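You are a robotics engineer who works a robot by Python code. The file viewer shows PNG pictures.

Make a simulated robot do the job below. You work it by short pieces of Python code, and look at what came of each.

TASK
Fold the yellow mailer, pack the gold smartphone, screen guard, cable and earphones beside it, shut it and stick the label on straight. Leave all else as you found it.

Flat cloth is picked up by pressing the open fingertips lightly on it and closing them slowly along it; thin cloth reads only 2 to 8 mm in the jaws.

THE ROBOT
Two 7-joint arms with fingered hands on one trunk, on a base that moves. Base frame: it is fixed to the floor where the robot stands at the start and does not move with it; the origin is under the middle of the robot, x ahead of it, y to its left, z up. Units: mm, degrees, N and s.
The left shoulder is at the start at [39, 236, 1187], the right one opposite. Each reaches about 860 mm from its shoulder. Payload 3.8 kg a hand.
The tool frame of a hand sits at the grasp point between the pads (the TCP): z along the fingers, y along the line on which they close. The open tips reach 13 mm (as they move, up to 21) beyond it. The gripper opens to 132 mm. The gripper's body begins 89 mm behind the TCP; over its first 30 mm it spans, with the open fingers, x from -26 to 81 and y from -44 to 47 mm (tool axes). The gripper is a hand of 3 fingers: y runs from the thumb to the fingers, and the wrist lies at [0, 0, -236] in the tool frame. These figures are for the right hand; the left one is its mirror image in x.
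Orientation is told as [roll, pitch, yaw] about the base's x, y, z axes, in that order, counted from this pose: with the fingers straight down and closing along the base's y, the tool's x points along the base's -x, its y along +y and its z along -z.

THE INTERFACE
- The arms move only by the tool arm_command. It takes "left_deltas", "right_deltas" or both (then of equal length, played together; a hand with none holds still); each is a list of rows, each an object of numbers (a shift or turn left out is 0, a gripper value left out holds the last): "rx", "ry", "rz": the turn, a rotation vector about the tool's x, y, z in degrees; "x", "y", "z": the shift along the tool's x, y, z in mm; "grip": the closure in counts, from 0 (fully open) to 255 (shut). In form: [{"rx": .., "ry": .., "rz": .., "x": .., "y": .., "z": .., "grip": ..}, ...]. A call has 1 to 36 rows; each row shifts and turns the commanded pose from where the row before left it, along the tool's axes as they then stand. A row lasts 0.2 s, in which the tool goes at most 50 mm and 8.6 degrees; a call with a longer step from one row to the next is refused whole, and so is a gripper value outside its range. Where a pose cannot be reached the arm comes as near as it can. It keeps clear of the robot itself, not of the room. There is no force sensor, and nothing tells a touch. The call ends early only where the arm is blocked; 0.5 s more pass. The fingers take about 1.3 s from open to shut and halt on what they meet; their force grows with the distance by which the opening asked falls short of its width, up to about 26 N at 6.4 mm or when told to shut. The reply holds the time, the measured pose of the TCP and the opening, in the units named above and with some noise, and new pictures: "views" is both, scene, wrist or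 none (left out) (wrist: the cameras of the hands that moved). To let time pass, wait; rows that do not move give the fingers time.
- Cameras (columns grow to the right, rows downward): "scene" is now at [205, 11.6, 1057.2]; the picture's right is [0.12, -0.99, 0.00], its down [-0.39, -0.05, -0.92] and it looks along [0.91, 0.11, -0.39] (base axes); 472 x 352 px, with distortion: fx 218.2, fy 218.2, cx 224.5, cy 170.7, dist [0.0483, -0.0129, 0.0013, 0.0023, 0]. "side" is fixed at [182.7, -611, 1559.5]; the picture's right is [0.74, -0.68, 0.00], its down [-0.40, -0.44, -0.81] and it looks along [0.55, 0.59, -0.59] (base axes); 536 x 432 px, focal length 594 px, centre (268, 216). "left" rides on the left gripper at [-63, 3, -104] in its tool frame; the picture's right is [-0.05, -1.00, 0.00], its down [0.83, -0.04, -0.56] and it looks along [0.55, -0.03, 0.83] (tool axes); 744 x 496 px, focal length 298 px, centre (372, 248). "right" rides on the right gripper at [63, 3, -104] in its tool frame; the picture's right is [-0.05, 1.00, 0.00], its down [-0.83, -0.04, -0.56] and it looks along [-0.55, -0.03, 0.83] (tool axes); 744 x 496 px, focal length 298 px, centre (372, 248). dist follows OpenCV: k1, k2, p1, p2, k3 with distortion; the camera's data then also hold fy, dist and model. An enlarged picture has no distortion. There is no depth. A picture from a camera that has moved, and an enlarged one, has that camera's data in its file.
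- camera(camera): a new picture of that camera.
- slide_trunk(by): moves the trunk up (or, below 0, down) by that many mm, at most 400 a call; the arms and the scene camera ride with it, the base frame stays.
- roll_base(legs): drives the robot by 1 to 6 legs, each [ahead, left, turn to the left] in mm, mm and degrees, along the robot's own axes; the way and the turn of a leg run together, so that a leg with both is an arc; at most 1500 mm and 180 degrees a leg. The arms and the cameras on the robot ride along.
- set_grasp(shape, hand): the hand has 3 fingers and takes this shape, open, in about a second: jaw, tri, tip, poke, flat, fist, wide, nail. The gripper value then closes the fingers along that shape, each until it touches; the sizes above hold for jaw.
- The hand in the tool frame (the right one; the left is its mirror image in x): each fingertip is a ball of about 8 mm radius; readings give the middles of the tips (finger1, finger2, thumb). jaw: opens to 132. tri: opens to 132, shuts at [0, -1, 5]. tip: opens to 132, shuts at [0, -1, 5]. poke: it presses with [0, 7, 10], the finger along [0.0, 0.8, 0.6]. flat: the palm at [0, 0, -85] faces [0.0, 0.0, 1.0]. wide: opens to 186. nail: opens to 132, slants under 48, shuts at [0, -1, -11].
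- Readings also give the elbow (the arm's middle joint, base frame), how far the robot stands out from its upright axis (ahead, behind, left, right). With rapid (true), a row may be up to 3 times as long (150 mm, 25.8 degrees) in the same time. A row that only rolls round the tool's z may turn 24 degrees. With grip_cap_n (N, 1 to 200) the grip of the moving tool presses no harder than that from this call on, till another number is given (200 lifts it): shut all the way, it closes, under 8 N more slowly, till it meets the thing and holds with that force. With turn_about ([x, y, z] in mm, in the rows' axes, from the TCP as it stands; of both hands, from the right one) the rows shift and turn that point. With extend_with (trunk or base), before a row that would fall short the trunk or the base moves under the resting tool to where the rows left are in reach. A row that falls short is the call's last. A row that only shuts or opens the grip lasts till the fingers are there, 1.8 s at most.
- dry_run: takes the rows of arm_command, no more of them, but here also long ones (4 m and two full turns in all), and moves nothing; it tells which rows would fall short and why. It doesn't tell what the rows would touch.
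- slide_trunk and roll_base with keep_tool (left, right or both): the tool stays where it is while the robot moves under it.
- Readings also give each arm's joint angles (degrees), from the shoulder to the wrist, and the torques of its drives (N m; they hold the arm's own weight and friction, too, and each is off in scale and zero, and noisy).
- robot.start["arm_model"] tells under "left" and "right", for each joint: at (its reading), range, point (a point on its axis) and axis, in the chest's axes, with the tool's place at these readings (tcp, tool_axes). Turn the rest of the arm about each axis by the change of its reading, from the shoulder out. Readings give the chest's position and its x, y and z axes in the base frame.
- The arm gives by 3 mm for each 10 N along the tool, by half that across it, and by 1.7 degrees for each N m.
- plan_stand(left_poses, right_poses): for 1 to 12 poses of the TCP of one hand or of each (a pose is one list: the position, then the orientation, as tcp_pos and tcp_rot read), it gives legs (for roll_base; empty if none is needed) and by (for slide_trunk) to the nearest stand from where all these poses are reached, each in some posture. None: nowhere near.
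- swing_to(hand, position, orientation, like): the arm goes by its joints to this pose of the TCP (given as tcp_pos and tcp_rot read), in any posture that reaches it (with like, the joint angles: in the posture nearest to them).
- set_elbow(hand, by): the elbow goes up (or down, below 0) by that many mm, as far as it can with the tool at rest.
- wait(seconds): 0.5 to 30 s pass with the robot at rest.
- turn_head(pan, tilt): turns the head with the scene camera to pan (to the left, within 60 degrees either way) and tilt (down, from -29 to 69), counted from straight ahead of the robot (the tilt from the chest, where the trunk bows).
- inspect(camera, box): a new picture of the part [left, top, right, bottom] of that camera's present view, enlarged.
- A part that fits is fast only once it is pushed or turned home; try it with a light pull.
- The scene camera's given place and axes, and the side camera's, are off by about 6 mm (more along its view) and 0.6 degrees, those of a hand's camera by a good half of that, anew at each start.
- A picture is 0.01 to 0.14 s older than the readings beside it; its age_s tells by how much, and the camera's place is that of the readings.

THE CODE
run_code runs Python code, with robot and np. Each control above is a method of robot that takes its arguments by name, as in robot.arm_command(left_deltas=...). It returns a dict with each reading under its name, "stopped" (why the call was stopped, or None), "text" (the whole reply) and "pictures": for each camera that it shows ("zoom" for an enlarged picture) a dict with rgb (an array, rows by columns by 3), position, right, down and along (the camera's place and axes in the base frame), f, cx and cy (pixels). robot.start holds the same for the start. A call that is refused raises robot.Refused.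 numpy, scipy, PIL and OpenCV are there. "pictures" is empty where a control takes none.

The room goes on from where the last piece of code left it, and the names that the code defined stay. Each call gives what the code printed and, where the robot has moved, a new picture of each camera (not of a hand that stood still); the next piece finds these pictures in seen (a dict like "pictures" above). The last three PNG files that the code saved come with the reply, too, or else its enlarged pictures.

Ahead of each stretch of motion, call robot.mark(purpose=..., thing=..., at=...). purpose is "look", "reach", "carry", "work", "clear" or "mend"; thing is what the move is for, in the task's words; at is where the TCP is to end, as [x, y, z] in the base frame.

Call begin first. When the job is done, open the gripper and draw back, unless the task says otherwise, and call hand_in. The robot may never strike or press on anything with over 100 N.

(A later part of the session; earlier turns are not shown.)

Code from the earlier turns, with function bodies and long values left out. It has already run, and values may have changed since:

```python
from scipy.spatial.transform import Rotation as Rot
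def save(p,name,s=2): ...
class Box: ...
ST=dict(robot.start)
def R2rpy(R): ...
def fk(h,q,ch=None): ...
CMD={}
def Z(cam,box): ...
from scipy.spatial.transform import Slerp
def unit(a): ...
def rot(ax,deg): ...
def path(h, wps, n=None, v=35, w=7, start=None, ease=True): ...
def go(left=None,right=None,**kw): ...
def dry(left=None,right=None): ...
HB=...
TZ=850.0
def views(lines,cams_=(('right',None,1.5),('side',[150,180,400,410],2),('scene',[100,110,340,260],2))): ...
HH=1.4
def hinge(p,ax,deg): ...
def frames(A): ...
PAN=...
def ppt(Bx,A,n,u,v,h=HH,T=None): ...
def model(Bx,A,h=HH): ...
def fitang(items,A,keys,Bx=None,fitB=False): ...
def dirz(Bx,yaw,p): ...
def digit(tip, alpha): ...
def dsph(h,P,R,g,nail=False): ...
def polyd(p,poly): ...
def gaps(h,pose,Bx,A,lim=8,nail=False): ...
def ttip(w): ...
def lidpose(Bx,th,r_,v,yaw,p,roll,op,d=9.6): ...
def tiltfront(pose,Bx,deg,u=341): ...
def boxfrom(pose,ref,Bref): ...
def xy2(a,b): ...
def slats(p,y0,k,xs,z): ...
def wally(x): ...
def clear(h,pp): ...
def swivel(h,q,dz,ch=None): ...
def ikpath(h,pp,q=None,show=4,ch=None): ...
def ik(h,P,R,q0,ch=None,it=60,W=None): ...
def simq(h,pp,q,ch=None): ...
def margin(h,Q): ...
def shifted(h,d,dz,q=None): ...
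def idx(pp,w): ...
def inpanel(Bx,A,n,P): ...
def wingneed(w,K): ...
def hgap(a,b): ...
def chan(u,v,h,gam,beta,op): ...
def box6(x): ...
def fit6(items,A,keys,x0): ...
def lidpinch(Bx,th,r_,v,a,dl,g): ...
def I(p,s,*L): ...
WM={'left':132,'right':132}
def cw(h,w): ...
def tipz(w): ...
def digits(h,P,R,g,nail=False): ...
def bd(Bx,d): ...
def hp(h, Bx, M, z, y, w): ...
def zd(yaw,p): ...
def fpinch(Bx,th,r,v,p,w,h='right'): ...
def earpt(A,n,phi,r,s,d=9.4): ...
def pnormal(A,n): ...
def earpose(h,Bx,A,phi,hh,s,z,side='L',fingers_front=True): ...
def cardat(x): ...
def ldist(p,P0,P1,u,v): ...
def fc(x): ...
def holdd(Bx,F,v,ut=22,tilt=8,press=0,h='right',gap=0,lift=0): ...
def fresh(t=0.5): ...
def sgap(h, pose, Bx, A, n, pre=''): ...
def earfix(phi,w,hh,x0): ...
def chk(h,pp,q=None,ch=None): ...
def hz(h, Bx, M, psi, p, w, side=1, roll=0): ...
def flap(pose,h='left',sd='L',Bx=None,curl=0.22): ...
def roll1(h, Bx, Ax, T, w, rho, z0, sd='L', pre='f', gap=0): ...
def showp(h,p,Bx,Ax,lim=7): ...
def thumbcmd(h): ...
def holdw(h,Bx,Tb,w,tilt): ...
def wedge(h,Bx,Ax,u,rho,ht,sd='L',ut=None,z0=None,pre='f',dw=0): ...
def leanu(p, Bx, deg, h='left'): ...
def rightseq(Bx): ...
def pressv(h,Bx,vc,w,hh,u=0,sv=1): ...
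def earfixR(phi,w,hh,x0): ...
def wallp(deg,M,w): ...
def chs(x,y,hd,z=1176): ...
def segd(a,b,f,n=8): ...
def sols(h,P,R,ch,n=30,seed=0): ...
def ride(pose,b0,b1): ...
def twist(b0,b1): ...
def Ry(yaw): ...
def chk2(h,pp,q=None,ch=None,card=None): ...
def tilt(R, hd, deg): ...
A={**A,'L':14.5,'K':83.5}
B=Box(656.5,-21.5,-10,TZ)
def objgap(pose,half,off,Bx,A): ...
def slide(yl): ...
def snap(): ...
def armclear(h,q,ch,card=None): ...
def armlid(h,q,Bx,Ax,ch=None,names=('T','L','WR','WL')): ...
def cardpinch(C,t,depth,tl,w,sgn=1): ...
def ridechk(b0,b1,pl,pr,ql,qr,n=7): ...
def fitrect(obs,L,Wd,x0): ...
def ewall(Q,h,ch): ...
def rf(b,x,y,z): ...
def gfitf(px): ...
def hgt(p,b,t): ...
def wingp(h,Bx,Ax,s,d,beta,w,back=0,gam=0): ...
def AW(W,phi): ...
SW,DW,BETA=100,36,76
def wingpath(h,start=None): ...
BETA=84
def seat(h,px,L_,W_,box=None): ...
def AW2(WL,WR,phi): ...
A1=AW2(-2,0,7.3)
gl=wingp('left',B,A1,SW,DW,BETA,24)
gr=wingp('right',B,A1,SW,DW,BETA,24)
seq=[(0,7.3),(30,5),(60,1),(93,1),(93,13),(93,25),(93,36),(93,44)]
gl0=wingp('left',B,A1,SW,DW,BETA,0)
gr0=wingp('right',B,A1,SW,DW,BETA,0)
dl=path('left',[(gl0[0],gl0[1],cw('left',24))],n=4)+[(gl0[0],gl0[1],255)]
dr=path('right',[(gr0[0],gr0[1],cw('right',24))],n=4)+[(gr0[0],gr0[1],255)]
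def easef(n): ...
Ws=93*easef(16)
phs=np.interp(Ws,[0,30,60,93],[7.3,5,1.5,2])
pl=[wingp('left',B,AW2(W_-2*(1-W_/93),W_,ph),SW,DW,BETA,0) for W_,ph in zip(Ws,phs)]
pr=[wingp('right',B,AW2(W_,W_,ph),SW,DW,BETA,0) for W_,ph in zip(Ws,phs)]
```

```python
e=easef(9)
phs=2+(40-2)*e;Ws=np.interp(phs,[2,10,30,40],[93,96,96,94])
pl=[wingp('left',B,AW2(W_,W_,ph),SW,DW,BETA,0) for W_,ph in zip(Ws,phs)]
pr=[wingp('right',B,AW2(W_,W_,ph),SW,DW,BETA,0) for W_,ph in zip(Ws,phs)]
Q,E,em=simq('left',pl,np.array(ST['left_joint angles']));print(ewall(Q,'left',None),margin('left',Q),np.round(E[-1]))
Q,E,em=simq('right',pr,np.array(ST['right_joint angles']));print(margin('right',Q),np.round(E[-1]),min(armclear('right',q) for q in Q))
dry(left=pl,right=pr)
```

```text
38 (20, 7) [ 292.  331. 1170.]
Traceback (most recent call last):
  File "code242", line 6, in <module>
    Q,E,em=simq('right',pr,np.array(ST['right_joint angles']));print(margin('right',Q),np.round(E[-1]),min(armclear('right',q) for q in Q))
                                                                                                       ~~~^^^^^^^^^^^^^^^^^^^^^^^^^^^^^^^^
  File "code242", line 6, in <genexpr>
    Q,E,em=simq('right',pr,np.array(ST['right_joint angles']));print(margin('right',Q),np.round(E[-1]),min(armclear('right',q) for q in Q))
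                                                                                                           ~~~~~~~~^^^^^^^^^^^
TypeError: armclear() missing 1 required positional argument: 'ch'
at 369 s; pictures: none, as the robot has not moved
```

```python
import time
def AT(phi,T,W=90): return {**A,'WL':W,'WR':W,'L':phi+90-A['K'],'T':T}
qL38=simq('left',pl,np.array(ST['left_joint angles']))[0][-1]
qR38=simq('right',pr,np.array(ST['right_joint angles']))[0][-1]
def prn(c):
    lo=np.array([860,118,850.]);hi=np.array([1002,245,932.]);return np.linalg.norm(np.maximum(0,np.maximum(lo-c,c-hi)))
def uK(hh): return 71+1.4+ (hh-1.4)*np.tan(np.radians(90-A['K']))   # outer face of back wall
def backstop(R,w,vb,hb,dig):
    g=cw('left',w);P=np.zeros(3);Dg=digits('left',P,R,g)
    tips=np.array([B.R.T@d[3] for d in Dg])
    idx={'f':[0,1],'t':[2]}[dig];k=idx[int(np.argmin(tips[idx,0]))]
    P=B.w([uK(hb)+8.3,vb,hb])-Dg[k][3]
    return (P,R,g)
states=[AT(15,0),AT(25,0),AT(38,0),AT(22,85),AT(45,70),AT(66,100),AT(90,90)]
def evalb(pose):
    S=dsph('left',*pose);worst=99;who=''
    for Ax in (states[0],states[1],states[2],states[5]):
        T=frames(Ax)
        for n in ('K','L','T','WL','SL'):
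            if Ax is not states[0] and n in('K','SL'): continue
            Ti=np.linalg.inv(T[n])
            for c,r_,nm in S:
                d=polyd((Ti@np.r_[B.b(c),1])[:3],PAN[n])-r_
                if n=='K': d=d+(12 if ('tip' in nm or 'dist' in nm) else 6)
                if d<worst: worst,who=d,n+' '+nm
    return round(worst),who,round(min(c[2]-TZ-r_ for c,r_,_ in S)),round(min(prn(c)-r_ for c,r_,_ in S))
res=[];t0=time.time()
for hd in (-130,-100,-70,-40):
  for tl in (15,30,45,60):
    for yaw in (80,110,140,170,200,230,260):
      R=tilt(Ry(yaw),hd,tl)
      for w in (0,70):
        for dig in 'ft':
          pose=backstop(R,w,65,48,dig)
          q,e,ea,el=ik('left',pose[0],R,qL38,it=40)
          if e>1 or ea>1: continue
          mg=margin('left',np.array([q]));ew=ewall([q],'left',None)
          if mg[0]<10 or ew<25: continue
          ev=evalb(pose)
          if ev[0]<8: continue
          al=min(armlid('left',q,B,Ax) for Ax in states[:3])
          res.append((hd,tl,yaw,w,dig,ev,mg,ew,al,np.round(q).tolist()))
print(time.time()-t0,len(res))
for r_ in res: print(r_)
```

```text
38.378015995025635 0
at 369 s; pictures: none, as the robot has not moved
```

```python
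t0=time.time()
for hd,tl in ((-100,0),(-100,15),(-100,30),(-70,15),(-70,30),(-70,45),(-40,15),(-40,30),(-40,45),(-40,60),(-10,30)):
    for yaw in (80,140,170,230):
        R=tilt(Ry(yaw),hd,tl)
        pose=backstop(R,0,65,48,'f')
        q,e,ea,el=ik('left',pose[0],R,qL38,it=40)
        print(hd,tl,yaw,'e',round(e),round(ea),margin('left',np.array([q])),ewall([q],'left',None),evalb(pose),min(armlid('left',q,B,Ax) for Ax in states[:3]),np.round(q))
print(HB)
```

```text
-100 0 80 e 0 0 (27, 4) 269 (-10, 'L f1 prox', 40, 95) -7 [ 91.  32. -73.  30. -90.  85.   6.]
-100 0 140 e 0 0 (21, 4) 288 (-16, 'L cam', 40, 80) -9 [ 91.  28. -70.  24. -94.  86.  63.]
-100 0 170 e 0 0 (23, 4) 279 (-17, 'L cam', 40, 88) -9 [ 90.  29. -67.  26. -96.  87.  94.]
-100 0 230 e 0 0 (13, 7) 249 (-20, 'L cam', 40, 105) -13 [  85.   34.  -57.   38. -105.   91.  159.]
-100 15 80 e 6 0 (3, 4) 261 (-10, 'L f2 prox', 34, 80) 1 [ 91.  26. -69.   5. -79.  88. -14.]
-100 15 140 e 8 1 (3, 4) 272 (-10, 'L f1 prox', 38, 71) -3 [ 92.  25. -67.   5. -81.  88.  47.]
-100 15 170 e 8 0 (14, 4) 255 (-16, 'WL cam', 36, 81) 3 [ 89.  30. -64.  16. -83.  87.  83.]
-100 15 230 e 0 0 (18, 4) 243 (-20, 'L cam', 35, 86) 9 [ 87.  32. -56.  21. -91.  89. 144.]
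-100 30 80 e 21 1 (5, 4) 210 (-10, 'L f2 prox', 28, 64) 24 [ 87.  31. -64.   8. -69.  90. -18.]
-100 30 140 e 23 1 (4, 4) 220 (-10, 'L f1 prox', 36, 63) 19 [ 88.  29. -62.   7. -71.  91.  43.]
-100 30 170 e 24 2 (16, 4) 214 (-2, 'L f1 dist', 32, 69) 21 [ 85.  35. -61.  18. -72.  89.  78.]
-100 30 230 e 16 1 (14, 4) 204 (-20, 'L cam', 30, 70) 27 [ 84.  34. -55.  16. -77.  91. 136.]
-70 15 80 e 0 0 (38, 6) 204 (-25, 'L body', 35, 88) 0 [ 85.  43. -68.  44. -82.  77.   6.]
-70 15 140 e 0 0 (36, 6) 215 (-10, 'L f1 prox', 40, 76) 3 [ 85.  41. -65.  42. -85.  78.  66.]
-70 15 170 e 0 0 (35, 6) 211 (-20, 'L cam', 38, 87) 2 [ 83.  41. -62.  42. -87.  79.  95.]
-70 15 230 e 0 0 (14, 7) 193 (-23, 'L body', 35, 99) -6 [ 78.  43. -53.  49. -94.  82. 158.]
-70 30 80 e 0 0 (46, 6) 162 (-10, 'WL f2 prox', 30, 82) 16 [ 78.  49. -62.  49. -72.  69.  -1.]
-70 30 140 e 0 0 (44, 6) 170 (-24, 'L body', 40, 73) 9 [ 78.  47. -59.  48. -75.  70.  60.]
-70 30 170 e 0 0 (43, 6) 167 (-17, 'L body', 36, 87) 14 [ 76.  47. -57.  48. -76.  71.  89.]
-70 30 230 e 0 0 (20, 7) 157 (-11, 'L cam', 30, 93) 17 [ 72.  48. -50.  53. -82.  73. 151.]
-70 45 80 e 0 0 (46, 4) 136 (-10, 'WL f1 mid', 25, 77) 47 [ 70.  50. -55.  48. -60.  65. -13.]
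-70 45 140 e 0 0 (46, 4) 141 (-10, 'L f2 prox', 40, 73) 40 [ 70.  50. -53.  49. -63.  66.  49.]
-70 45 170 e 0 0 (45, 4) 140 (-10, 'WL f1 prox', 34, 87) 45 [ 69.  49. -51.  47. -63.  66.  78.]
-70 45 230 e 0 0 (32, 7) 132 (-13, 'L cam', 25, 88) 48 [ 66.  50. -46.  51. -67.  66. 139.]
-40 15 80 e 0 0 (44, 6) 176 (-31, 'L body', 37, 95) -22 [ 84.  49. -70.  59. -89.  70.  16.]
-40 15 140 e 0 0 (42, 6) 185 (-25, 'T body', 40, 82) -15 [ 83.  46. -66.  57. -92.  73.  77.]
-40 15 170 e 0 0 (40, 6) 181 (-28, 'L body', 40, 93) -18 [ 81.  46. -62.  58. -95.  74. 106.]
-40 15 230 e 0 0 (5, 7) 170 (-41, 'L body', 36, 105) -30 [  75.   47.  -52.   62. -102.   78.  167.]
-40 30 80 e 0 0 (63, 6) 124 (-33, 'WL body', 34, 97) -13 [ 77.  59. -70.  73. -87.  52.  18.]
-40 30 140 e 0 0 (58, 6) 130 (-38, 'L body', 40, 86) -21 [ 75.  56. -63.  73. -92.  56.  79.]
-40 30 170 e 0 0 (57, 6) 128 (-35, 'WL body', 40, 97) -15 [ 72.  56. -59.  73. -93.  58. 108.]
-40 30 230 e 0 0 (3, 7) 123 (-30, 'WL body', 32, 107) -9 [  65.   55.  -49.   75. -100.   62.  168.]
-40 45 80 e 0 0 (62, 4) 94 (-19, 'WL body', 32, 100) 4 [ 75.  66. -77.  82. -78.  29.  13.]
-40 45 140 e 0 0 (61, 4) 95 (-25, 'WL body', 40, 91) -4 [ 68.  63. -63.  82. -88.  36.  77.]
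-40 45 170 e 0 0 (62, 4) 94 (-28, 'WL body', 40, 101) 1 [ 64.  62. -58.  81. -90.  38. 105.]
-40 45 230 e 0 0 (7, 7) 94 (-22, 'WL body', 28, 109) 7 [ 56.  59. -46.  82. -96.  44. 165.]
-40 60 80 e 0 0 (20, 5) 93 (-11, 'WL body', 26, 104) 19 [  83.   68. -102.   84. -144.   -9.   86.]
-40 60 140 e 0 0 (58, 4) 77 (-27, 'WL body', 37, 95) 13 [ 62.  67. -66.  85. -70.  15.  59.]
-40 60 170 e 0 0 (59, 4) 78 (-26, 'WL body', 40, 104) 17 [ 58.  65. -59.  84. -73.  18.  88.]
-40 60 230 e 0 0 (22, 7) 82 (-12, 'WL body', 17, 109) 19 [ 48.  60. -45.  84. -84.  25. 150.]
-10 30 80 e 0 0 (53, 5) 129 (-38, 'T body', 40, 111) -27 [  82.   59.  -77.   84. -110.   54.   40.]
-10 30 140 e 0 0 (49, 5) 135 (-44, 'T body', 40, 101) -33 [  77.   56.  -67.   83. -114.   60.   99.]
-10 30 170 e 0 0 (45, 7) 132 (-41, 'T body', 40, 108) -31 [  73.   55.  -61.   83. -116.   62.  127.]
-10 30 230 e 0 0 (3, 7) 178 (-33, 'T body', 36, 110) -21 [  53.   37.  -20.   85. -140.   84.  169.]
[((0, -19, -110), 28), ((0, -19, -130), 28), ((0, 0, -110), 28), ((0, 0, -130), 28), ((0, 19, -110), 28), ((0, 19, -130), 28), ((-36, 0, -98), 12), ((-36, 0, -125), 12), ((66, 3, -108), 20), ((0, 0, -160), 45), ((0, 0, -195), 42), ((0, 0, -236), 48)]
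at 369 s; pictures: none, as the robot has not moved
```

```python
def polydv(Pn,poly):
    a=np.array(poly,float);b=np.roll(a,-1,0);q=Pn[:,None,:2];e=b-a
    t=np.clip(((q-a)*e).sum(2)/(e**2).sum(1),0,1);d=np.linalg.norm(q-a-t[...,None]*e,axis=2).min(1)
    y=Pn[:,1:2];x=Pn[:,0:1]
    with np.errstate(divide='ignore',invalid='ignore'):
        cr=((a[:,1]>y)!=(b[:,1]>y))&(x<a[:,0]+(y-a[:,1])*e[:,0]/e[:,1])
    d=np.where(cr.sum(1)%2==1,0,d)
    return np.hypot(d,np.maximum(0,np.abs(Pn[:,2]-HH)-HH))
def invs(Ax,names): 
    T=frames(Ax);return [(n,np.linalg.inv(T[n])) for n in names]
B0w=lambda Bx:Bx.w([0,0,0])
def tob(C,Bx): return (C-B0w(Bx))@Bx.R
def dist(Cb,rr,iv):
    return np.array([polydv(Cb@Ti[:3,:3].T+Ti[:3,3],PAN[n])-rr for n,Ti in iv])
def armsph(h,q,ch=None):
    p,R,pts,ax=fk(h,q,ch)
    C=[pts[4]+(pts[5]-pts[4])*t for t in np.linspace(0,1,12)]+[pts[3]+(pts[4]-pts[3])*t for t in np.linspace(0,1,3)]+[pts[5]+(pts[6]-pts[5])*t for t in np.linspace(0,1,3)]
    return np.array(C),np.array([38]*12+[48]*3+[36]*3)
IVl=sum([invs(Ax,('L','T','WL')) for Ax in (AT(20,0),AT(30,0),AT(40,0),AT(20,45),AT(55,90))],[])
IVk=invs(AT(20,0),('K',));IVs=invs(AT(20,0),('SL','S1L','F'))
loc={}
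def sph(h,P,R,g):
    k=(h,round(g),WM[h])
    if k not in loc:
        S=dsph(h,np.zeros(3),np.eye(3),g);loc[k]=(np.array([s[0] for s in S]),np.array([s[1] for s in S]),[s[2] for s in S])
    C,rr,nm=loc[k];return C@R.T+P,rr,nm
rng=np.random.default_rng(0);res=[];t0=time.time();n_=0
while time.time()-t0<50:
    hd=rng.uniform(-130,0);tl=rng.uniform(0,80);yaw=rng.uniform(-90,270);w=rng.choice([0,30,60,100,130,160,186]);vb=rng.uniform(30,100);dig=rng.choice(['f','t'])
    R=tilt(Ry(yaw),hd,tl);pose=backstop(R,w,vb,45,dig)
    C,rr,nm=sph('left',*pose);Cb=tob(C,B)
    dk=dist(Cb,rr,IVk).min()
    if dk<-1.5: continue
    d1=dist(Cb,rr,IVl).min();d2=dist(Cb,rr,IVs).min();tb=(Cb[:,2]-rr).min()
    if d1<8 or d2<5 or tb<12: continue
    pc=(np.linalg.norm(np.maximum(0,np.maximum(np.array([860,118,850.])-C,C-np.array([1002,245,932.]))),axis=1)-rr).min()
    if pc<20: continue
    n_+=1
    q0=np.array([80,45,-60,50,-80,75,np.clip(yaw-80,-160,160)])
    q,e,ea,el=ik('left',pose[0],R,q0,it=25)
    Ca,ra=armsph('left',q);al=dist(tob(Ca,B),ra,IVl).min()
    res.append((round(e+3*ea),round(hd),round(tl),round(yaw),int(w),round(vb),str(dig),round(d1),round(d2),round(tb),round(pc),round(al),margin('left',np.array([q])),ewall([q],'left',None),np.round(q).astype(int).tolist()))
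print(n_)
ok=[r_ for r_ in res if r_[0]<1 and r_[11]>10 and r_[12][0]>=12]
print(len(ok))
for r_ in sorted(ok,key=lambda r:-r[3])[:70]: print(r_)
```

```text
208
0
at 369 s; pictures: none, as the robot has not moved
```

```python
for r_ in sorted(res,key=lambda r:r[0])[:45]: print(r_)
```

```text
(52, 0, 4, 47, 186, 82, 'f', 8, 22, 37, 87, -15, (14, 4), 324, [92, 21, -73, 16, -92, 78, -30])
(54, -42, 9, 75, 186, 50, 'f', 9, 37, 35, 60, -14, (14, 4), 302, [91, 24, -70, 16, -89, 75, -7])
(54, -64, 9, 236, 186, 93, 't', 8, 18, 37, 84, -12, (14, 4), 296, [91, 25, -69, 16, -87, 78, 153])
(56, -55, 11, 100, 186, 52, 'f', 8, 47, 37, 47, -14, (14, 4), 281, [90, 27, -68, 16, -87, 75, 15])
(56, -40, 4, 237, 186, 73, 't', 9, 36, 37, 105, -14, (13, 7), 319, [92, 22, -72, 16, -90, 78, 158])
(57, -70, 16, 74, 186, 42, 'f', 8, 43, 32, 47, -17, (14, 4), 286, [90, 26, -66, 16, -83, 76, -12])
(57, -74, 17, 69, 186, 33, 'f', 9, 53, 32, 59, -18, (14, 4), 295, [90, 25, -66, 16, -83, 76, -15])
(57, -83, 8, 229, 186, 78, 't', 9, 31, 37, 105, -13, (14, 4), 310, [92, 23, -69, 16, -87, 80, 149])
(58, -98, 17, 223, 186, 58, 't', 8, 51, 37, 120, -12, (14, 4), 305, [91, 24, -66, 16, -81, 82, 141])
(58, -68, 16, -83, 186, 30, 't', 8, 64, 37, 63, -20, (8, 7), 272, [88, 28, -65, 20, -85, 73, -163])
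(59, -51, 10, 86, 186, 75, 'f', 9, 34, 37, 46, -13, (14, 4), 285, [91, 26, -69, 16, -87, 76, 2])
(59, -20, 9, 255, 186, 85, 't', 8, 25, 37, 73, -12, (3, 7), 295, [91, 25, -72, 16, -91, 74, 169])
(60, -28, 6, 103, 186, 50, 'f', 9, 52, 37, 56, -14, (14, 4), 293, [91, 25, -71, 16, -90, 76, 20])
(60, -19, 7, 98, 186, 69, 'f', 8, 37, 37, 52, -13, (14, 4), 288, [91, 26, -72, 16, -90, 76, 16])
(61, -126, 11, 210, 186, 99, 't', 8, 13, 37, 103, -12, (14, 4), 309, [92, 23, -69, 16, -85, 86, 129])
(62, -122, 6, 220, 186, 62, 't', 9, 47, 37, 132, -15, (14, 4), 328, [92, 20, -71, 16, -88, 83, 143])
(62, -129, 13, 208, 186, 63, 't', 9, 45, 37, 131, -12, (14, 4), 326, [92, 21, -69, 16, -84, 87, 130])
(63, -88, 17, 53, 186, 44, 'f', 9, 48, 31, 76, -16, (14, 4), 299, [91, 24, -65, 16, -82, 79, -30])
(63, -4, 5, 66, 186, 91, 'f', 9, 12, 37, 57, -14, (14, 4), 299, [92, 25, -72, 16, -91, 77, -16])
(64, -123, 33, 216, 60, 91, 'f', 10, 20, 16, 52, 47, (14, 4), 183, [84, 37, -61, 16, -74, 98, 122])
(64, -68, 3, 238, 186, 56, 't', 10, 52, 37, 117, -15, (12, 7), 326, [92, 21, -72, 16, -90, 79, 160])
(65, -36, 4, 66, 186, 40, 'f', 10, 47, 37, 83, -15, (14, 4), 324, [92, 21, -72, 16, -90, 78, -13])
(65, -4, 2, 243, 186, 42, 't', 10, 66, 37, 124, -16, (5, 7), 329, [93, 20, -73, 16, -91, 79, 167])
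(65, -70, 18, 254, 186, 99, 't', 8, 13, 37, 47, 1, (9, 7), 257, [89, 30, -65, 16, -82, 76, 163])
(65, -67, 4, 55, 186, 57, 'f', 9, 35, 36, 84, -15, (14, 4), 320, [92, 22, -71, 16, -89, 79, -24])
(67, -126, 30, 211, 60, 99, 'f', 10, 13, 16, 47, 47, (14, 4), 188, [85, 36, -63, 16, -76, 98, 117])
(67, -124, 14, 214, 186, 55, 't', 9, 53, 37, 135, -13, (14, 4), 324, [92, 21, -68, 16, -84, 86, 135])
(67, -123, 30, -10, 30, 95, 'f', 10, 9, 32, 52, 24, (14, 4), 236, [88, 33, -62, 16, -75, 97, -99])
(68, -85, 1, -67, 186, 30, 't', 10, 67, 35, 26, -17, (14, 4), 290, [91, 26, -72, 16, -89, 80, -150])
(68, -34, 3, -80, 186, 59, 't', 10, 46, 37, 42, -17, (9, 7), 288, [90, 26, -69, 16, -94, 78, -162])
(68, -76, 17, 76, 186, 65, 'f', 9, 23, 31, 30, -12, (14, 4), 269, [89, 28, -65, 16, -82, 77, -12])
(68, -72, 10, 84, 186, 59, 'f', 9, 47, 37, 47, -16, (14, 4), 292, [91, 25, -68, 16, -86, 78, 0])
(69, -112, 36, -1, 0, 98, 'f', 12, 6, 32, 21, 37, (14, 4), 196, [85, 35, -58, 16, -71, 95, -94])
(69, -99, 12, 47, 186, 49, 'f', 9, 46, 33, 91, -15, (14, 4), 313, [91, 23, -68, 16, -84, 81, -33])
(69, -72, 1, 240, 186, 45, 't', 10, 64, 37, 125, -16, (8, 7), 329, [93, 20, -73, 16, -90, 80, 164])
(70, -82, 17, 57, 186, 100, 'f', 8, 13, 32, 38, -5, (14, 4), 266, [89, 29, -65, 16, -82, 79, -31])
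(70, -88, 17, 55, 186, 73, 'f', 9, 24, 31, 50, -13, (14, 4), 281, [90, 27, -65, 16, -81, 80, -31])
(70, -60, 7, 84, 186, 85, 'f', 9, 25, 37, 42, -13, (14, 4), 283, [91, 27, -69, 16, -87, 77, 0])
(71, -68, 11, 257, 186, 68, 't', 9, 41, 37, 68, -15, (3, 7), 286, [90, 26, -68, 16, -86, 77, 169])
(71, -96, 14, 44, 186, 100, 'f', 8, 13, 32, 55, -11, (14, 4), 282, [90, 27, -66, 16, -83, 82, -41])
(72, -66, 10, 91, 186, 84, 'f', 9, 26, 37, 36, -10, (14, 4), 272, [90, 28, -68, 16, -86, 77, 4])
(72, -68, 9, 108, 186, 70, 'f', 9, 32, 37, 26, -8, (14, 4), 264, [89, 29, -68, 16, -86, 78, 20])
(72, -116, 23, 212, 186, 68, 't', 9, 41, 37, 118, -11, (14, 4), 297, [91, 25, -64, 16, -79, 88, 129])
(73, -127, 8, 39, 186, 45, 'f', 10, 52, 34, 117, -16, (14, 4), 328, [92, 20, -70, 16, -86, 83, -39])
(74, -65, 0, -73, 186, 39, 't', 10, 62, 37, 37, -16, (14, 4), 292, [91, 25, -72, 16, -90, 80, -156])
at 369 s; pictures: none, as the robot has not moved
```

```python
T_=frames(A)
print([np.round((T_['S1L']@np.array([0,v_,h_,1]))[:3],1) for v_ in (185.7,192) for h_ in (0,2.8)])
print([np.round((T_['SL']@np.array([0,185.7,h_,1]))[:3],1) for h_ in (0,2.8)],[np.round((T_['S2L']@np.array([0,192,h_,1]))[:3],1) for h_ in (0,2.8)])
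print(np.round((T_['L']@np.array([139.8,0,HH,1]))[:3],1),np.round((T_['F']@np.array([-140,50,2.8,1]))[:3],1),np.round((T_['F']@np.array([-140,50,0,1]))[:3],1))
def steady(tl,w,uc,vc,hc,rev=False):
    # thumb and the inner finger on the top of the left wall, hand leaning out by tl
    h='left';g=cw(h,w)
    R=B.R@rot([1,0,0],-tl)@Ry(90 if not rev else -90)
    for it in range(3):
        Dg=digits(h,np.zeros(3),R,g);tp=np.array([B.R.T@d[3] for d in Dg]);k=int(np.argmin(tp[:2,1]))
        d=unit(tp[k]-tp[2]);tgt=np.array([np.sign(d[0]),0,0]);ax=np.cross(d,tgt)
        if np.linalg.norm(ax)>1e-6: R=B.R@rot(ax,np.degrees(np.arcsin(np.linalg.norm(ax))))@B.R.T@R
    Dg=digits(h,np.zeros(3),R,g);P=B.w([uc,vc,hc])-(Dg[k][3]+Dg[2][3])/2
    return (P,R,g)
for tl in (25,35,45,55):
  for w in (70,95):
    ps=steady(tl,w,-5,116,81)
    q,e,ea,el=ik('left',ps[0],ps[1],np.array([75,55,-60,70,-75,70,10.]))
    C,rr,nm=sph('left',*ps);Cb=tob(C,B);D=dist(Cb,rr,IVl).min(0);D2=dist(Cb,rr,invs(A,('SL','S1L'))).min(0)
    Ca,ra=armsph('left',q)
    print(tl,w,round(e),np.round(q),margin('left',np.array([q])),ewall([q],'left',None),'lid',round(D.min(),1),nm[D.argmin()],'wall',round(D2.min(),1),nm[D2.argmin()],round(dist(tob(Ca,B),ra,IVl).min()),np.round(Cb[[i for i,n in enumerate(nm) if 'tip' in n]]).tolist())
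```

```text
[array([  0. , 116.5,  72.5]), array([  0. , 116.7,  69.7]), array([  0. , 110.2,  72. ]), array([  0. , 110.4,  69.2])]
[array([  0. , 118. ,  71.1]), array([  0. , 115.2,  71.1])] [array([  0. , 108.9,  70.6]), array([  0. , 111.7,  70.6])]
[78.8  0.  69.8] [-76.4  50.   70.2] [-79.2  50.   69.9]
25 70 0 [ 76.  60. -60.  60. -70.  86.  -4.] (28, 6) 114 lid 2.1 th tip wall 0.5 f2 tip 66 [[-46.0, 138.0, 71.0], [-49.0, 116.0, 81.0], [39.0, 116.0, 81.0]]
25 95 0 [ 76.  60. -60.  60. -70.  86.  -2.] (28, 6) 114 lid 2.1 th tip wall 0.5 f2 tip 66 [[-59.0, 138.0, 71.0], [-61.0, 116.0, 81.0], [51.0, 116.0, 81.0]]
35 70 0 [ 74.  58. -57.  51. -63.  90. -12.] (25, 6) 106 lid 2.1 th tip wall 0.5 f2 tip 92 [[-46.0, 135.0, 67.0], [-49.0, 116.0, 81.0], [39.0, 116.0, 81.0]]
35 95 0 [ 74.  58. -57.  51. -63.  90. -10.] (25, 6) 106 lid 2.1 th tip wall 0.5 f2 tip 92 [[-59.0, 136.0, 67.0], [-61.0, 116.0, 81.0], [51.0, 116.0, 81.0]]
45 70 0 [ 73.  54. -54.  39. -57.  95. -20.] (19, 6) 97 lid 2.1 th tip wall 0.5 f2 tip 113 [[-46.0, 133.0, 64.0], [-49.0, 116.0, 81.0], [39.0, 116.0, 81.0]]
45 95 0 [ 73.  54. -54.  39. -57.  95. -18.] (20, 6) 97 lid 2.1 th tip wall 0.5 f2 tip 113 [[-59.0, 133.0, 64.0], [-61.0, 116.0, 81.0], [51.0, 116.0, 81.0]]
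55 70 0 [ 77.  43. -55.  11. -53. 107. -33.] (8, 6) 71 lid 2.1 th tip wall 0.5 f2 tip 130 [[-46.0, 130.0, 62.0], [-49.0, 116.0, 81.0], [39.0, 116.0, 81.0]]
55 95 0 [ 77.  43. -55.  11. -53. 107. -32.] (8, 6) 71 lid 2.1 th tip wall 0.5 f2 tip 130 [[-59.0, 130.0, 61.0], [-61.0, 116.0, 81.0], [51.0, 116.0, 81.0]]
at 369 s; pictures: none, as the robot has not moved
```

```python
def zy(p): 
    a=np.radians(p);return np.array([np.sin(a),0,-np.cos(a)]),np.array([-np.cos(a),0,-np.sin(a)])
def tuckp(Bx,Ax,ell,v,pitch,w,back=0):
    T=frames(Ax)['T'];z,y=zy(pitch)
    M=(T@np.array([278.5+ell,v,HH,1]))[:3]-z*back
    return hp('right',Bx,M,z,y,w)
def vpush(Bx,Ax,ell,s,v,gB=9.4,gA=9.4):
    T=frames(Ax);b=(T['T']@np.array([278.5+ell,v,HH-gB,1]))[:3];a=(T['L']@np.array([139.8+s,v,HH-gA,1]))[:3]
    y=unit(b-a);z=np.array([-y[2],0,y[0]]);z=z if z[2]<0 else -z
    w=np.linalg.norm(b-a)-17
    return hp('right',Bx,(a+b)/2,z,y,w),w,np.degrees(np.arctan2(z[0],-z[2])),b,a
PH=40;VP=-30
Aw=AT(PH,0,94)
w0=wingp('right',B,Aw,SW,DW,BETA,0)
tp=tuckp(B,Aw,50,VP,PH+3,30,back=28)
Rm=Slerp([0,1],Rot.from_matrix([w0[1],tp[1]]))
g30=cw('right',30)
m1=wingp('right',B,Aw,SW,DW+4,BETA,30,back=50)
m2=(wingp('right',B,Aw,SW,DW,BETA,30,back=112)[0],Rm(0.3).as_matrix(),g30)
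m3=(tuckp(B,Aw,50,VP-25,PH+3,30,back=40)[0],Rm(0.8).as_matrix(),g30)
pr1=path('right',[m1,m2,m3,tp,tuckp(B,Aw,50,VP,PH+3,24)],start=(w0[0],w0[1],g30),w=8)
wl=wingp('left',B,Aw,SW,DW,BETA,0)
for p_ in pr1: print(np.round(B.b(p_[0])),gaps('right',p_,B,Aw,14),hgap(wl,p_))
q1=chk2('right',pr1,q=qR38)
fold=[(PH,0,PH+3),(35,14,57),(28,35,69),(22,60,82),(20,87,97)]
pf=[tuckp(B,AT(a,b),50,VP,c,0) for a,b,c in fold]
pr2=path('right',pf[1:],start=pf[0],v=14,w=5)
q2=chk2('right',pr2,q=q1)
Q,E,em=simq('right',pr2,q1)
hd_=rf(ST['robot x, y, heading'],150,0,1075)
print([round(min(np.linalg.norm(armsph('right',q)[0]-hd_,axis=1))) for q in Q])
print([np.round(B.b(p_[0])).tolist() for p_ in pf])
for ph,T_,ell,s in ((45,55,52,95),(50,70,52,80),(56,88,52,70),(62,102,50,65),(66,105,48,65),(72,103,42,70)):
    ps,w,pt,b,a=vpush(B,AT(ph,T_),ell,s,VP)
    q,e,ea,el=ik('right',ps[0],ps[1],q2)
    print(ph,T_,'w',round(w),'pitch',round(pt),np.round(b),np.round(a),'tip',np.round(B.b(ppt(B,AT(ph,T_),'T',341,0))),round(e),margin('right',np.array([q])),gaps('right',ps,B,AT(ph,T_),8))
```

```text
[ -34. -102.  141.] {} 91
[ -52. -101.  155.] {} 95
[ -65. -101.  168.] {} 94
[ -78. -102.  180.] {} 93
[ -89. -103.  191.] {} 94
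[ -96. -102.  201.] {} 96
[-97. -99. 210.] {} 94
[-94. -93. 220.] {} 91
[-90. -86. 229.] {} 87
[-85. -78. 237.] {} 83
[-80. -69. 243.] {} 79
[-75. -60. 246.] {} 76
[-72. -52. 247.] {} 72
[-70. -41. 245.] {} 62
[-68. -32. 241.] {} 52
[-61. -30. 235.] {} 48
[-46. -30. 218.] {'T': (11, 'th tip')} 48
right n 17 err 0.0 margin (13, 6) arm-card [199, 199, 199, 199, 199, 199, 199, 199, 199, 199, 199, 199, 199, 199, 199, 199, 199] q [124.   9. -88.  80.  72. -88. -72.] elbow [ 433. -308. 1300.]
right n 13 err 0.0 margin (9, 2) arm-card [199, 199, 199, 199, 199, 199, 199, 199, 199, 199, 199, 199, 199] q [ 121.  -14. -121.   75.   39. -105.  -41.] elbow [ 391. -215. 1220.]
[271, 263, 254, 245, 235, 225, 215, 206, 197, 190, 183, 178, 174]
[[-46.0, -30.0, 218.0], [-42.0, -30.0, 219.0], [-35.0, -30.0, 217.0], [-27.0, -30.0, 206.0], [-21.0, -30.0, 185.0]]
45 55 w 77 pitch -15 [-72. -30. 168.] [ 18. -30. 144.] tip [-81.   0. 157.] 24 (14, 4) {'L': (0, 'th tip'), 'T': (0, 'f1 tip')}
50 70 w 85 pitch -7 [-77. -30. 141.] [ 24. -30. 128.] tip [-82.   0. 128.] 7 (14, 4) {'L': (0, 'th tip'), 'T': (0, 'f1 tip')}
56 88 w 84 pitch 3 [-74. -30. 111.] [ 26. -30. 117.] tip [-73.   0.  97.] 0 (24, 2) {'L': (0, 'th tip'), 'T': (0, 'f1 tip')}
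62 102 w 77 pitch 12 [-66. -30.  89.] [ 26. -30. 109.] tip [-61.  -0.  75.] 0 (27, 2) {'L': (0, 'th tip'), 'T': (0, 'f1 tip')}
66 105 w 74 pitch 16 [-65. -30.  80.] [ 23. -30. 105.] tip [-58.  -0.  64.] 0 (28, 2) {'F': (7, 'f1 tip'), 'L': (0, 'th tip'), 'T': (0, 'f2 tip')}
72 103 w 69 pitch 19 [-66. -30.  72.] [ 15. -30. 100.] tip [-59.  -0.  50.] 0 (28, 2) {'F': (0, 'f2 dist'), 'L': (0, 'th tip'), 'T': (0, 'f1 tip')}
at 369 s; pictures: none, as the robot has not moved
```

```python
PH=36
e=easef(8)
phs=2+(PH-2)*e;Ws=np.interp(phs,[2,10,28,PH],[93,96,96,94])
pl=[wingp('left',B,AW2(W_,W_,ph),SW,DW,BETA,0) for W_,ph in zip(Ws,phs)]
pr=[wingp('right',B,AW2(W_,W_,ph),SW,DW,BETA,0) for W_,ph in zip(Ws,phs)]
d_=dry(left=pl,right=pr)
if 'every row is in reach' in d_['text']:
    robot.mark(purpose='work',thing='guide the wings of the yellow mailer lid inside the walls',at=[float(a) for a in pl[-1][0]])
    r=go(left=pl,right=pr)
    views(model(B,AT(PH,0,91)),(('left',None,1.3),('right',None,1.3),('scene',[230,40,472,260],2)))
```

```text
every row is in reach
left fingertips at the last pose, as now bent (base frame): [[657.0, 76.0, 972.0], [674.0, 74.0, 989.0], [666.0, 88.0, 981.0]]
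right fingertips at the last pose, as now bent (base frame): [[624.0, -113.0, 972.0], [641.0, -117.0, 988.0], [628.0, -128.0, 981.0]]
left tcp [662.5  80.8 984.3] rpy [3.0, 41.9, 175.1] err [ 0.2 -0.2  1.4] rot err [ 0.1 -0.  -0.1] w 0.2
   tips [[-12.6, 5.6, 4.9], [11.4, 6.1, 3.7], [0.8, -7.7, 3.1]] q [61.8, 80.1, -51.5, 119.1, -124.6, 59.0, 146.8] elbow [305.4, 325.8, 1172.3] tq [9.9, 7.6, 6.9, 1.88, 0.08, -0.59, 0.2]
right tcp [ 627.4 -120.6  982.5] rpy [3.5, -41.8, -15.4] err [ 0.5 -0.8 -0.4] rot err [0.3 0.  0.2] w 0.0
   tips [[11.9, 6.8, 5.3], [-12.3, 6.9, 4.4], [-0.3, -6.9, 2.8]] q [105.4, 18.8, -84.5, 93.7, 54.7, -91.8, 23.5] elbow [474.7, -385.6, 1217.3] tq [15.66, 4.08, 7.2, -0.84, -1.1, 0.15, 0.14]
at 371 s; pictures: scene, right, left, side, a.png, b.png, c.png
```

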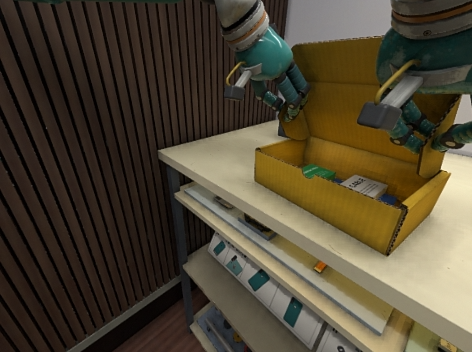

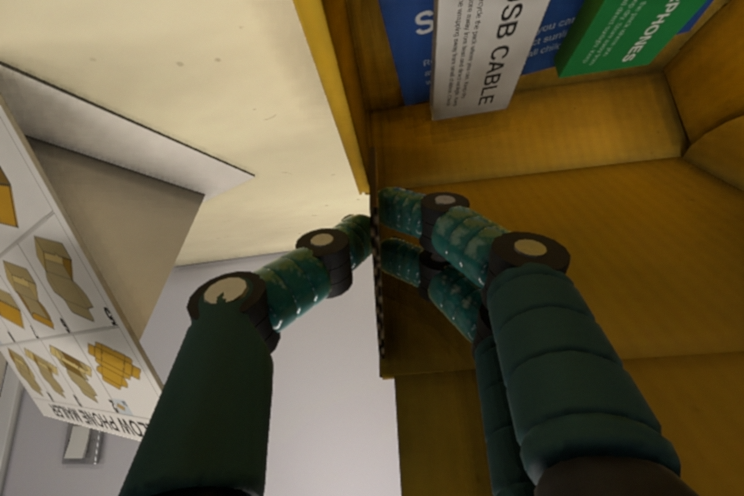

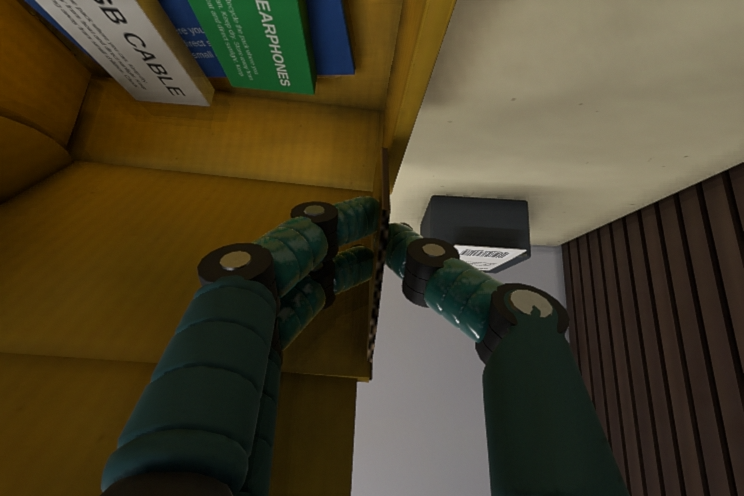

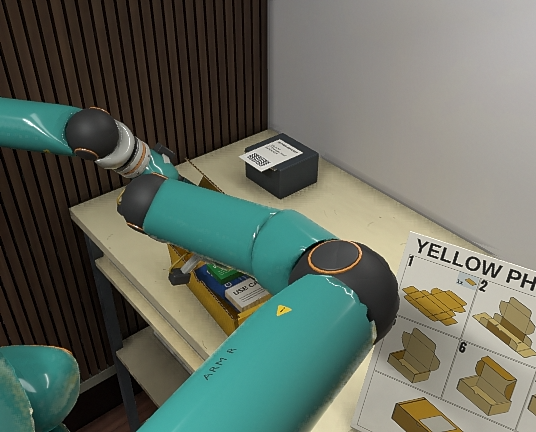

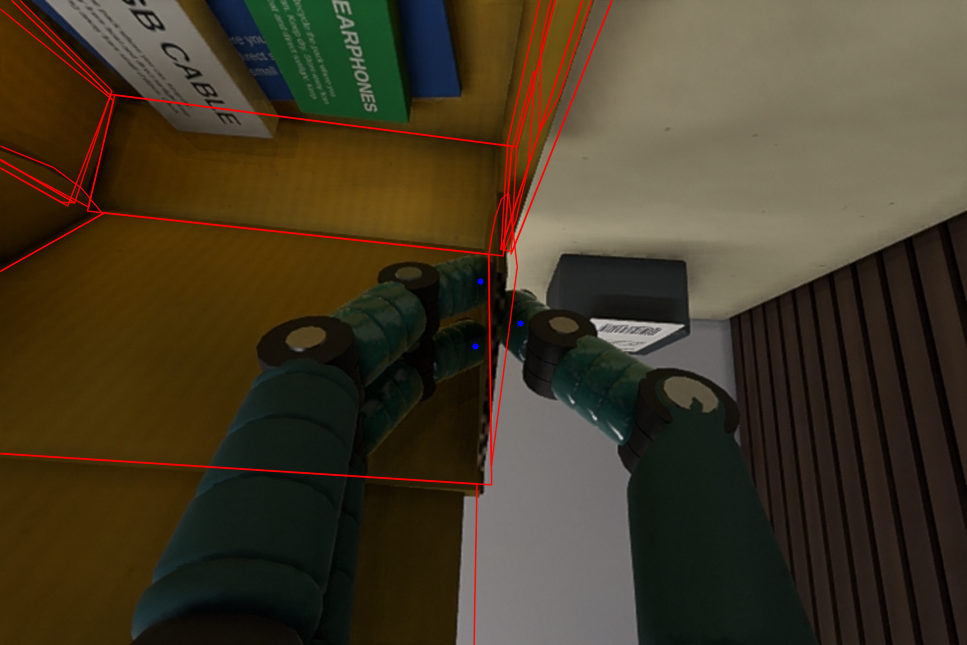

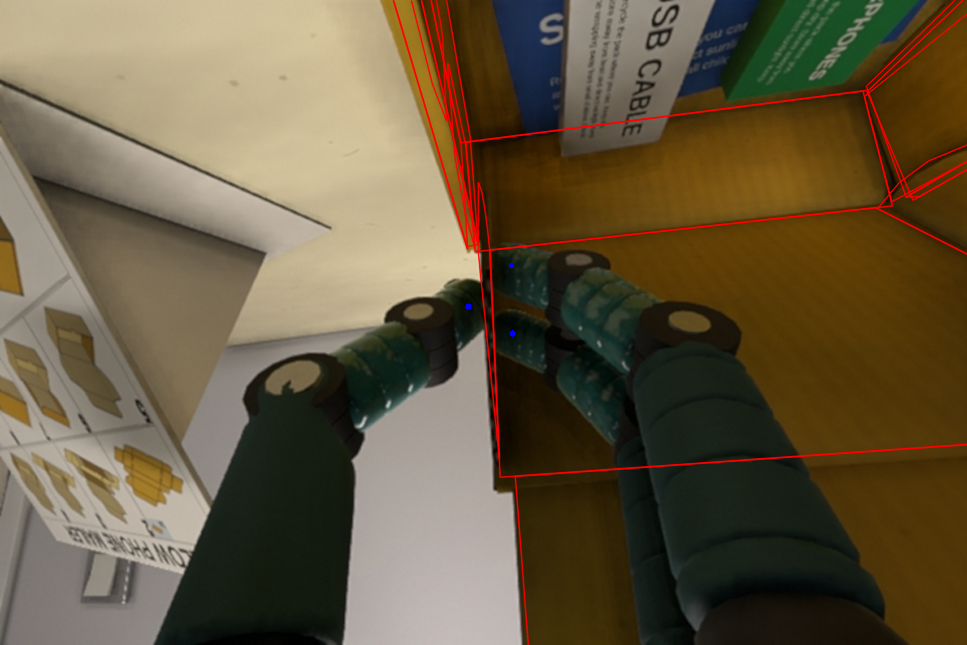

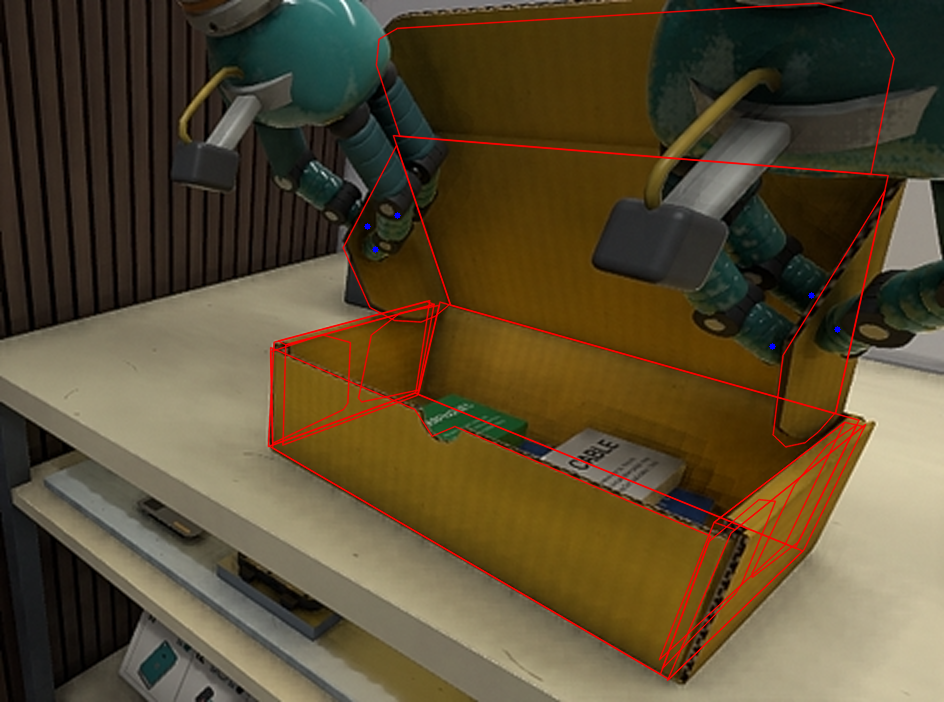

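```python
def br(p,g=0.6): return (255*(p['rgb']/255.)**g).astype(np.uint8)
a=Z('left',[0,60,200,220]);b=Z('right',[560,60,744,220]);c=Z('scene',[260,110,330,165])
save(br(a),'a.png',1);save(br(b),'b.png',1);save(br(c),'c.png',1)
```

```text
at 371 s; pictures: a.png, b.png, c.png
```

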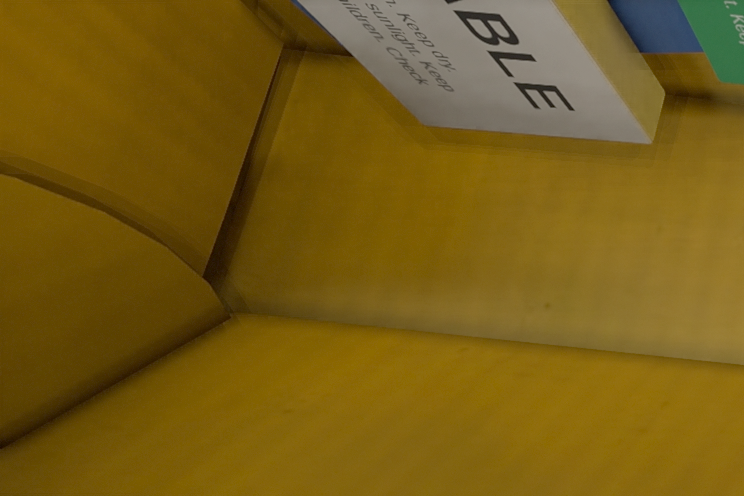

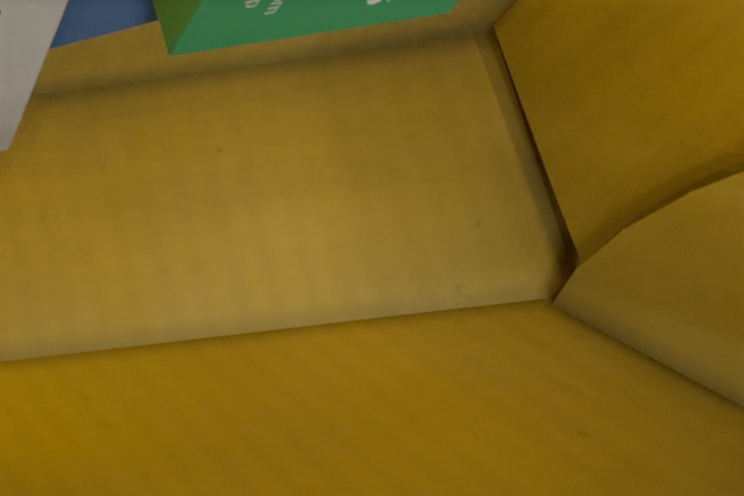

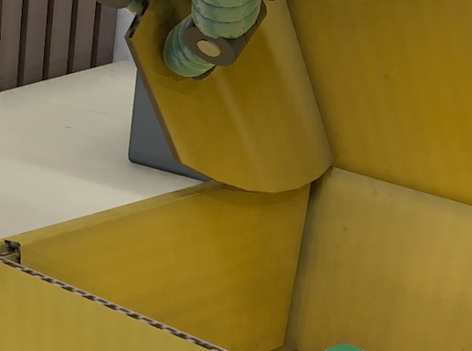

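```python
c_=B.w([0,-1.7,0]);Bold=B;B=Box(c_[0],c_[1],-10,TZ)
VP=-52
Aw=AT(35.5,0,92)
w0=CMD['right']
tp=tuckp(B,Aw,50,VP,PH+3,30,back=28)
Rm=Slerp([0,1],Rot.from_matrix([w0[1],tp[1]]))
g30=cw('right',30)
m1=wingp('right',B,AT(PH,0,94),SW,DW+4,BETA,30,back=50)
m2=(wingp('right',B,AT(PH,0,94),SW,DW,BETA,30,back=112)[0],Rm(0.3).as_matrix(),g30)
m3=(tuckp(B,Aw,50,VP-18,PH+3,30,back=40)[0],Rm(0.8).as_matrix(),g30)
pr1=path('right',[m1,m2,m3,tp],start=(w0[0],w0[1],g30),w=8)
wl=(*CMD['left'],255)
for p_ in pr1: print(np.round(B.b(p_[0])),gaps('right',p_,B,Aw,14),hgap(wl,p_))
q1=chk2('right',pr1)
fold=[(35.5,0,39),(31,14,54),(26,35,67),(21,60,81),(19,91,97)]
pf=[tuckp(B,AT(a,b),50,VP,c,0) for a,b,c in fold]
pr2=path('right',pf[1:],start=pf[0],v=14,w=5)
q2=chk2('right',[pf[0]]+pr2,q=q1)
dry(right=pr1+[pf[0]]+pr2)
```

```text
[ -29. -101.  149.] {'WR': (12, 'th tip')} 92
[ -46. -101.  164.] {} 97
[ -58. -102.  178.] {} 95
[ -70. -102.  191.] {} 95
[ -81. -103.  203.] {} 96
[ -86. -102.  213.] {} 97
[-86. -99. 223.] {} 96
[-83. -95. 232.] {} 95
[-78. -90. 241.] {} 94
[-72. -85. 249.] {} 92
[-66. -79. 254.] {} 91
[-61. -73. 257.] {} 91
[-58. -68. 258.] {} 90
[-55. -62. 256.] {} 84
[-53. -57. 252.] {} 77
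[-51. -52. 249.] {} 70
right n 16 err 0.0 margin (15, 6) arm-card [199, 199, 199, 199, 199, 199, 199, 199, 199, 199, 199, 199, 199, 199, 199, 199] q [124.  15. -83.  84.  76. -91. -75.] elbow [ 438. -336. 1316.]
right n 15 err 0.0 margin (6, 6) arm-card [199, 199, 199, 199, 199, 199, 199, 199, 199, 199, 199, 199, 199, 199, 199] q [ 120.   -9. -120.   81.   36. -108.  -40.] elbow [ 407. -234. 1224.]
every row is in reach
right fingertips at the last pose, as now bent (base frame): [[634.0, -85.0, 1027.0], [638.0, -62.0, 1027.0], [632.0, -73.0, 1041.0]]
at 371 s; pictures: scene, side
```

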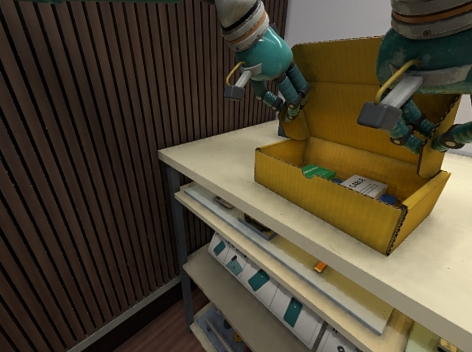

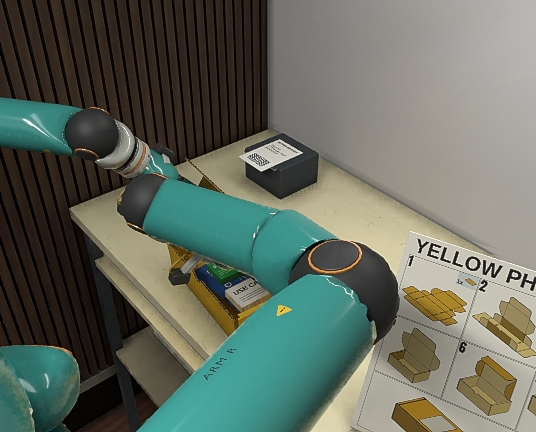

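```python
robot.mark(purpose='reach',thing='tuck flap of the yellow mailer lid',at=[float(a) for a in tp[0]])
r=go(right=[(w0[0],w0[1],g30)]+pr1)
views(model(B,Aw),(('right',None,1.3),('left',None,1.3),('scene',[230,0,472,260],2)))
```

```text
right tcp [ 597.8  -65.4 1098.9] rpy [-38.7, 0.2, 80.2] err [1.1 0.1 0.3] rot err [-0.1  0.3  0.2] w 29.8
   tips [[12.3, 23.4, 4.5], [-11.5, 23.6, 5.6], [0.4, -23.1, 4.9]] q [123.8, 15.1, -81.8, 83.8, 75.4, -91.9, -75.4] elbow [437.0, -337.9, 1314.7] tq [14.52, 7.27, 5.97, -2.29, -0.64, -0.25, 0.2]
at 375 s; pictures: scene, right, side, a.png, b.png, c.png
```

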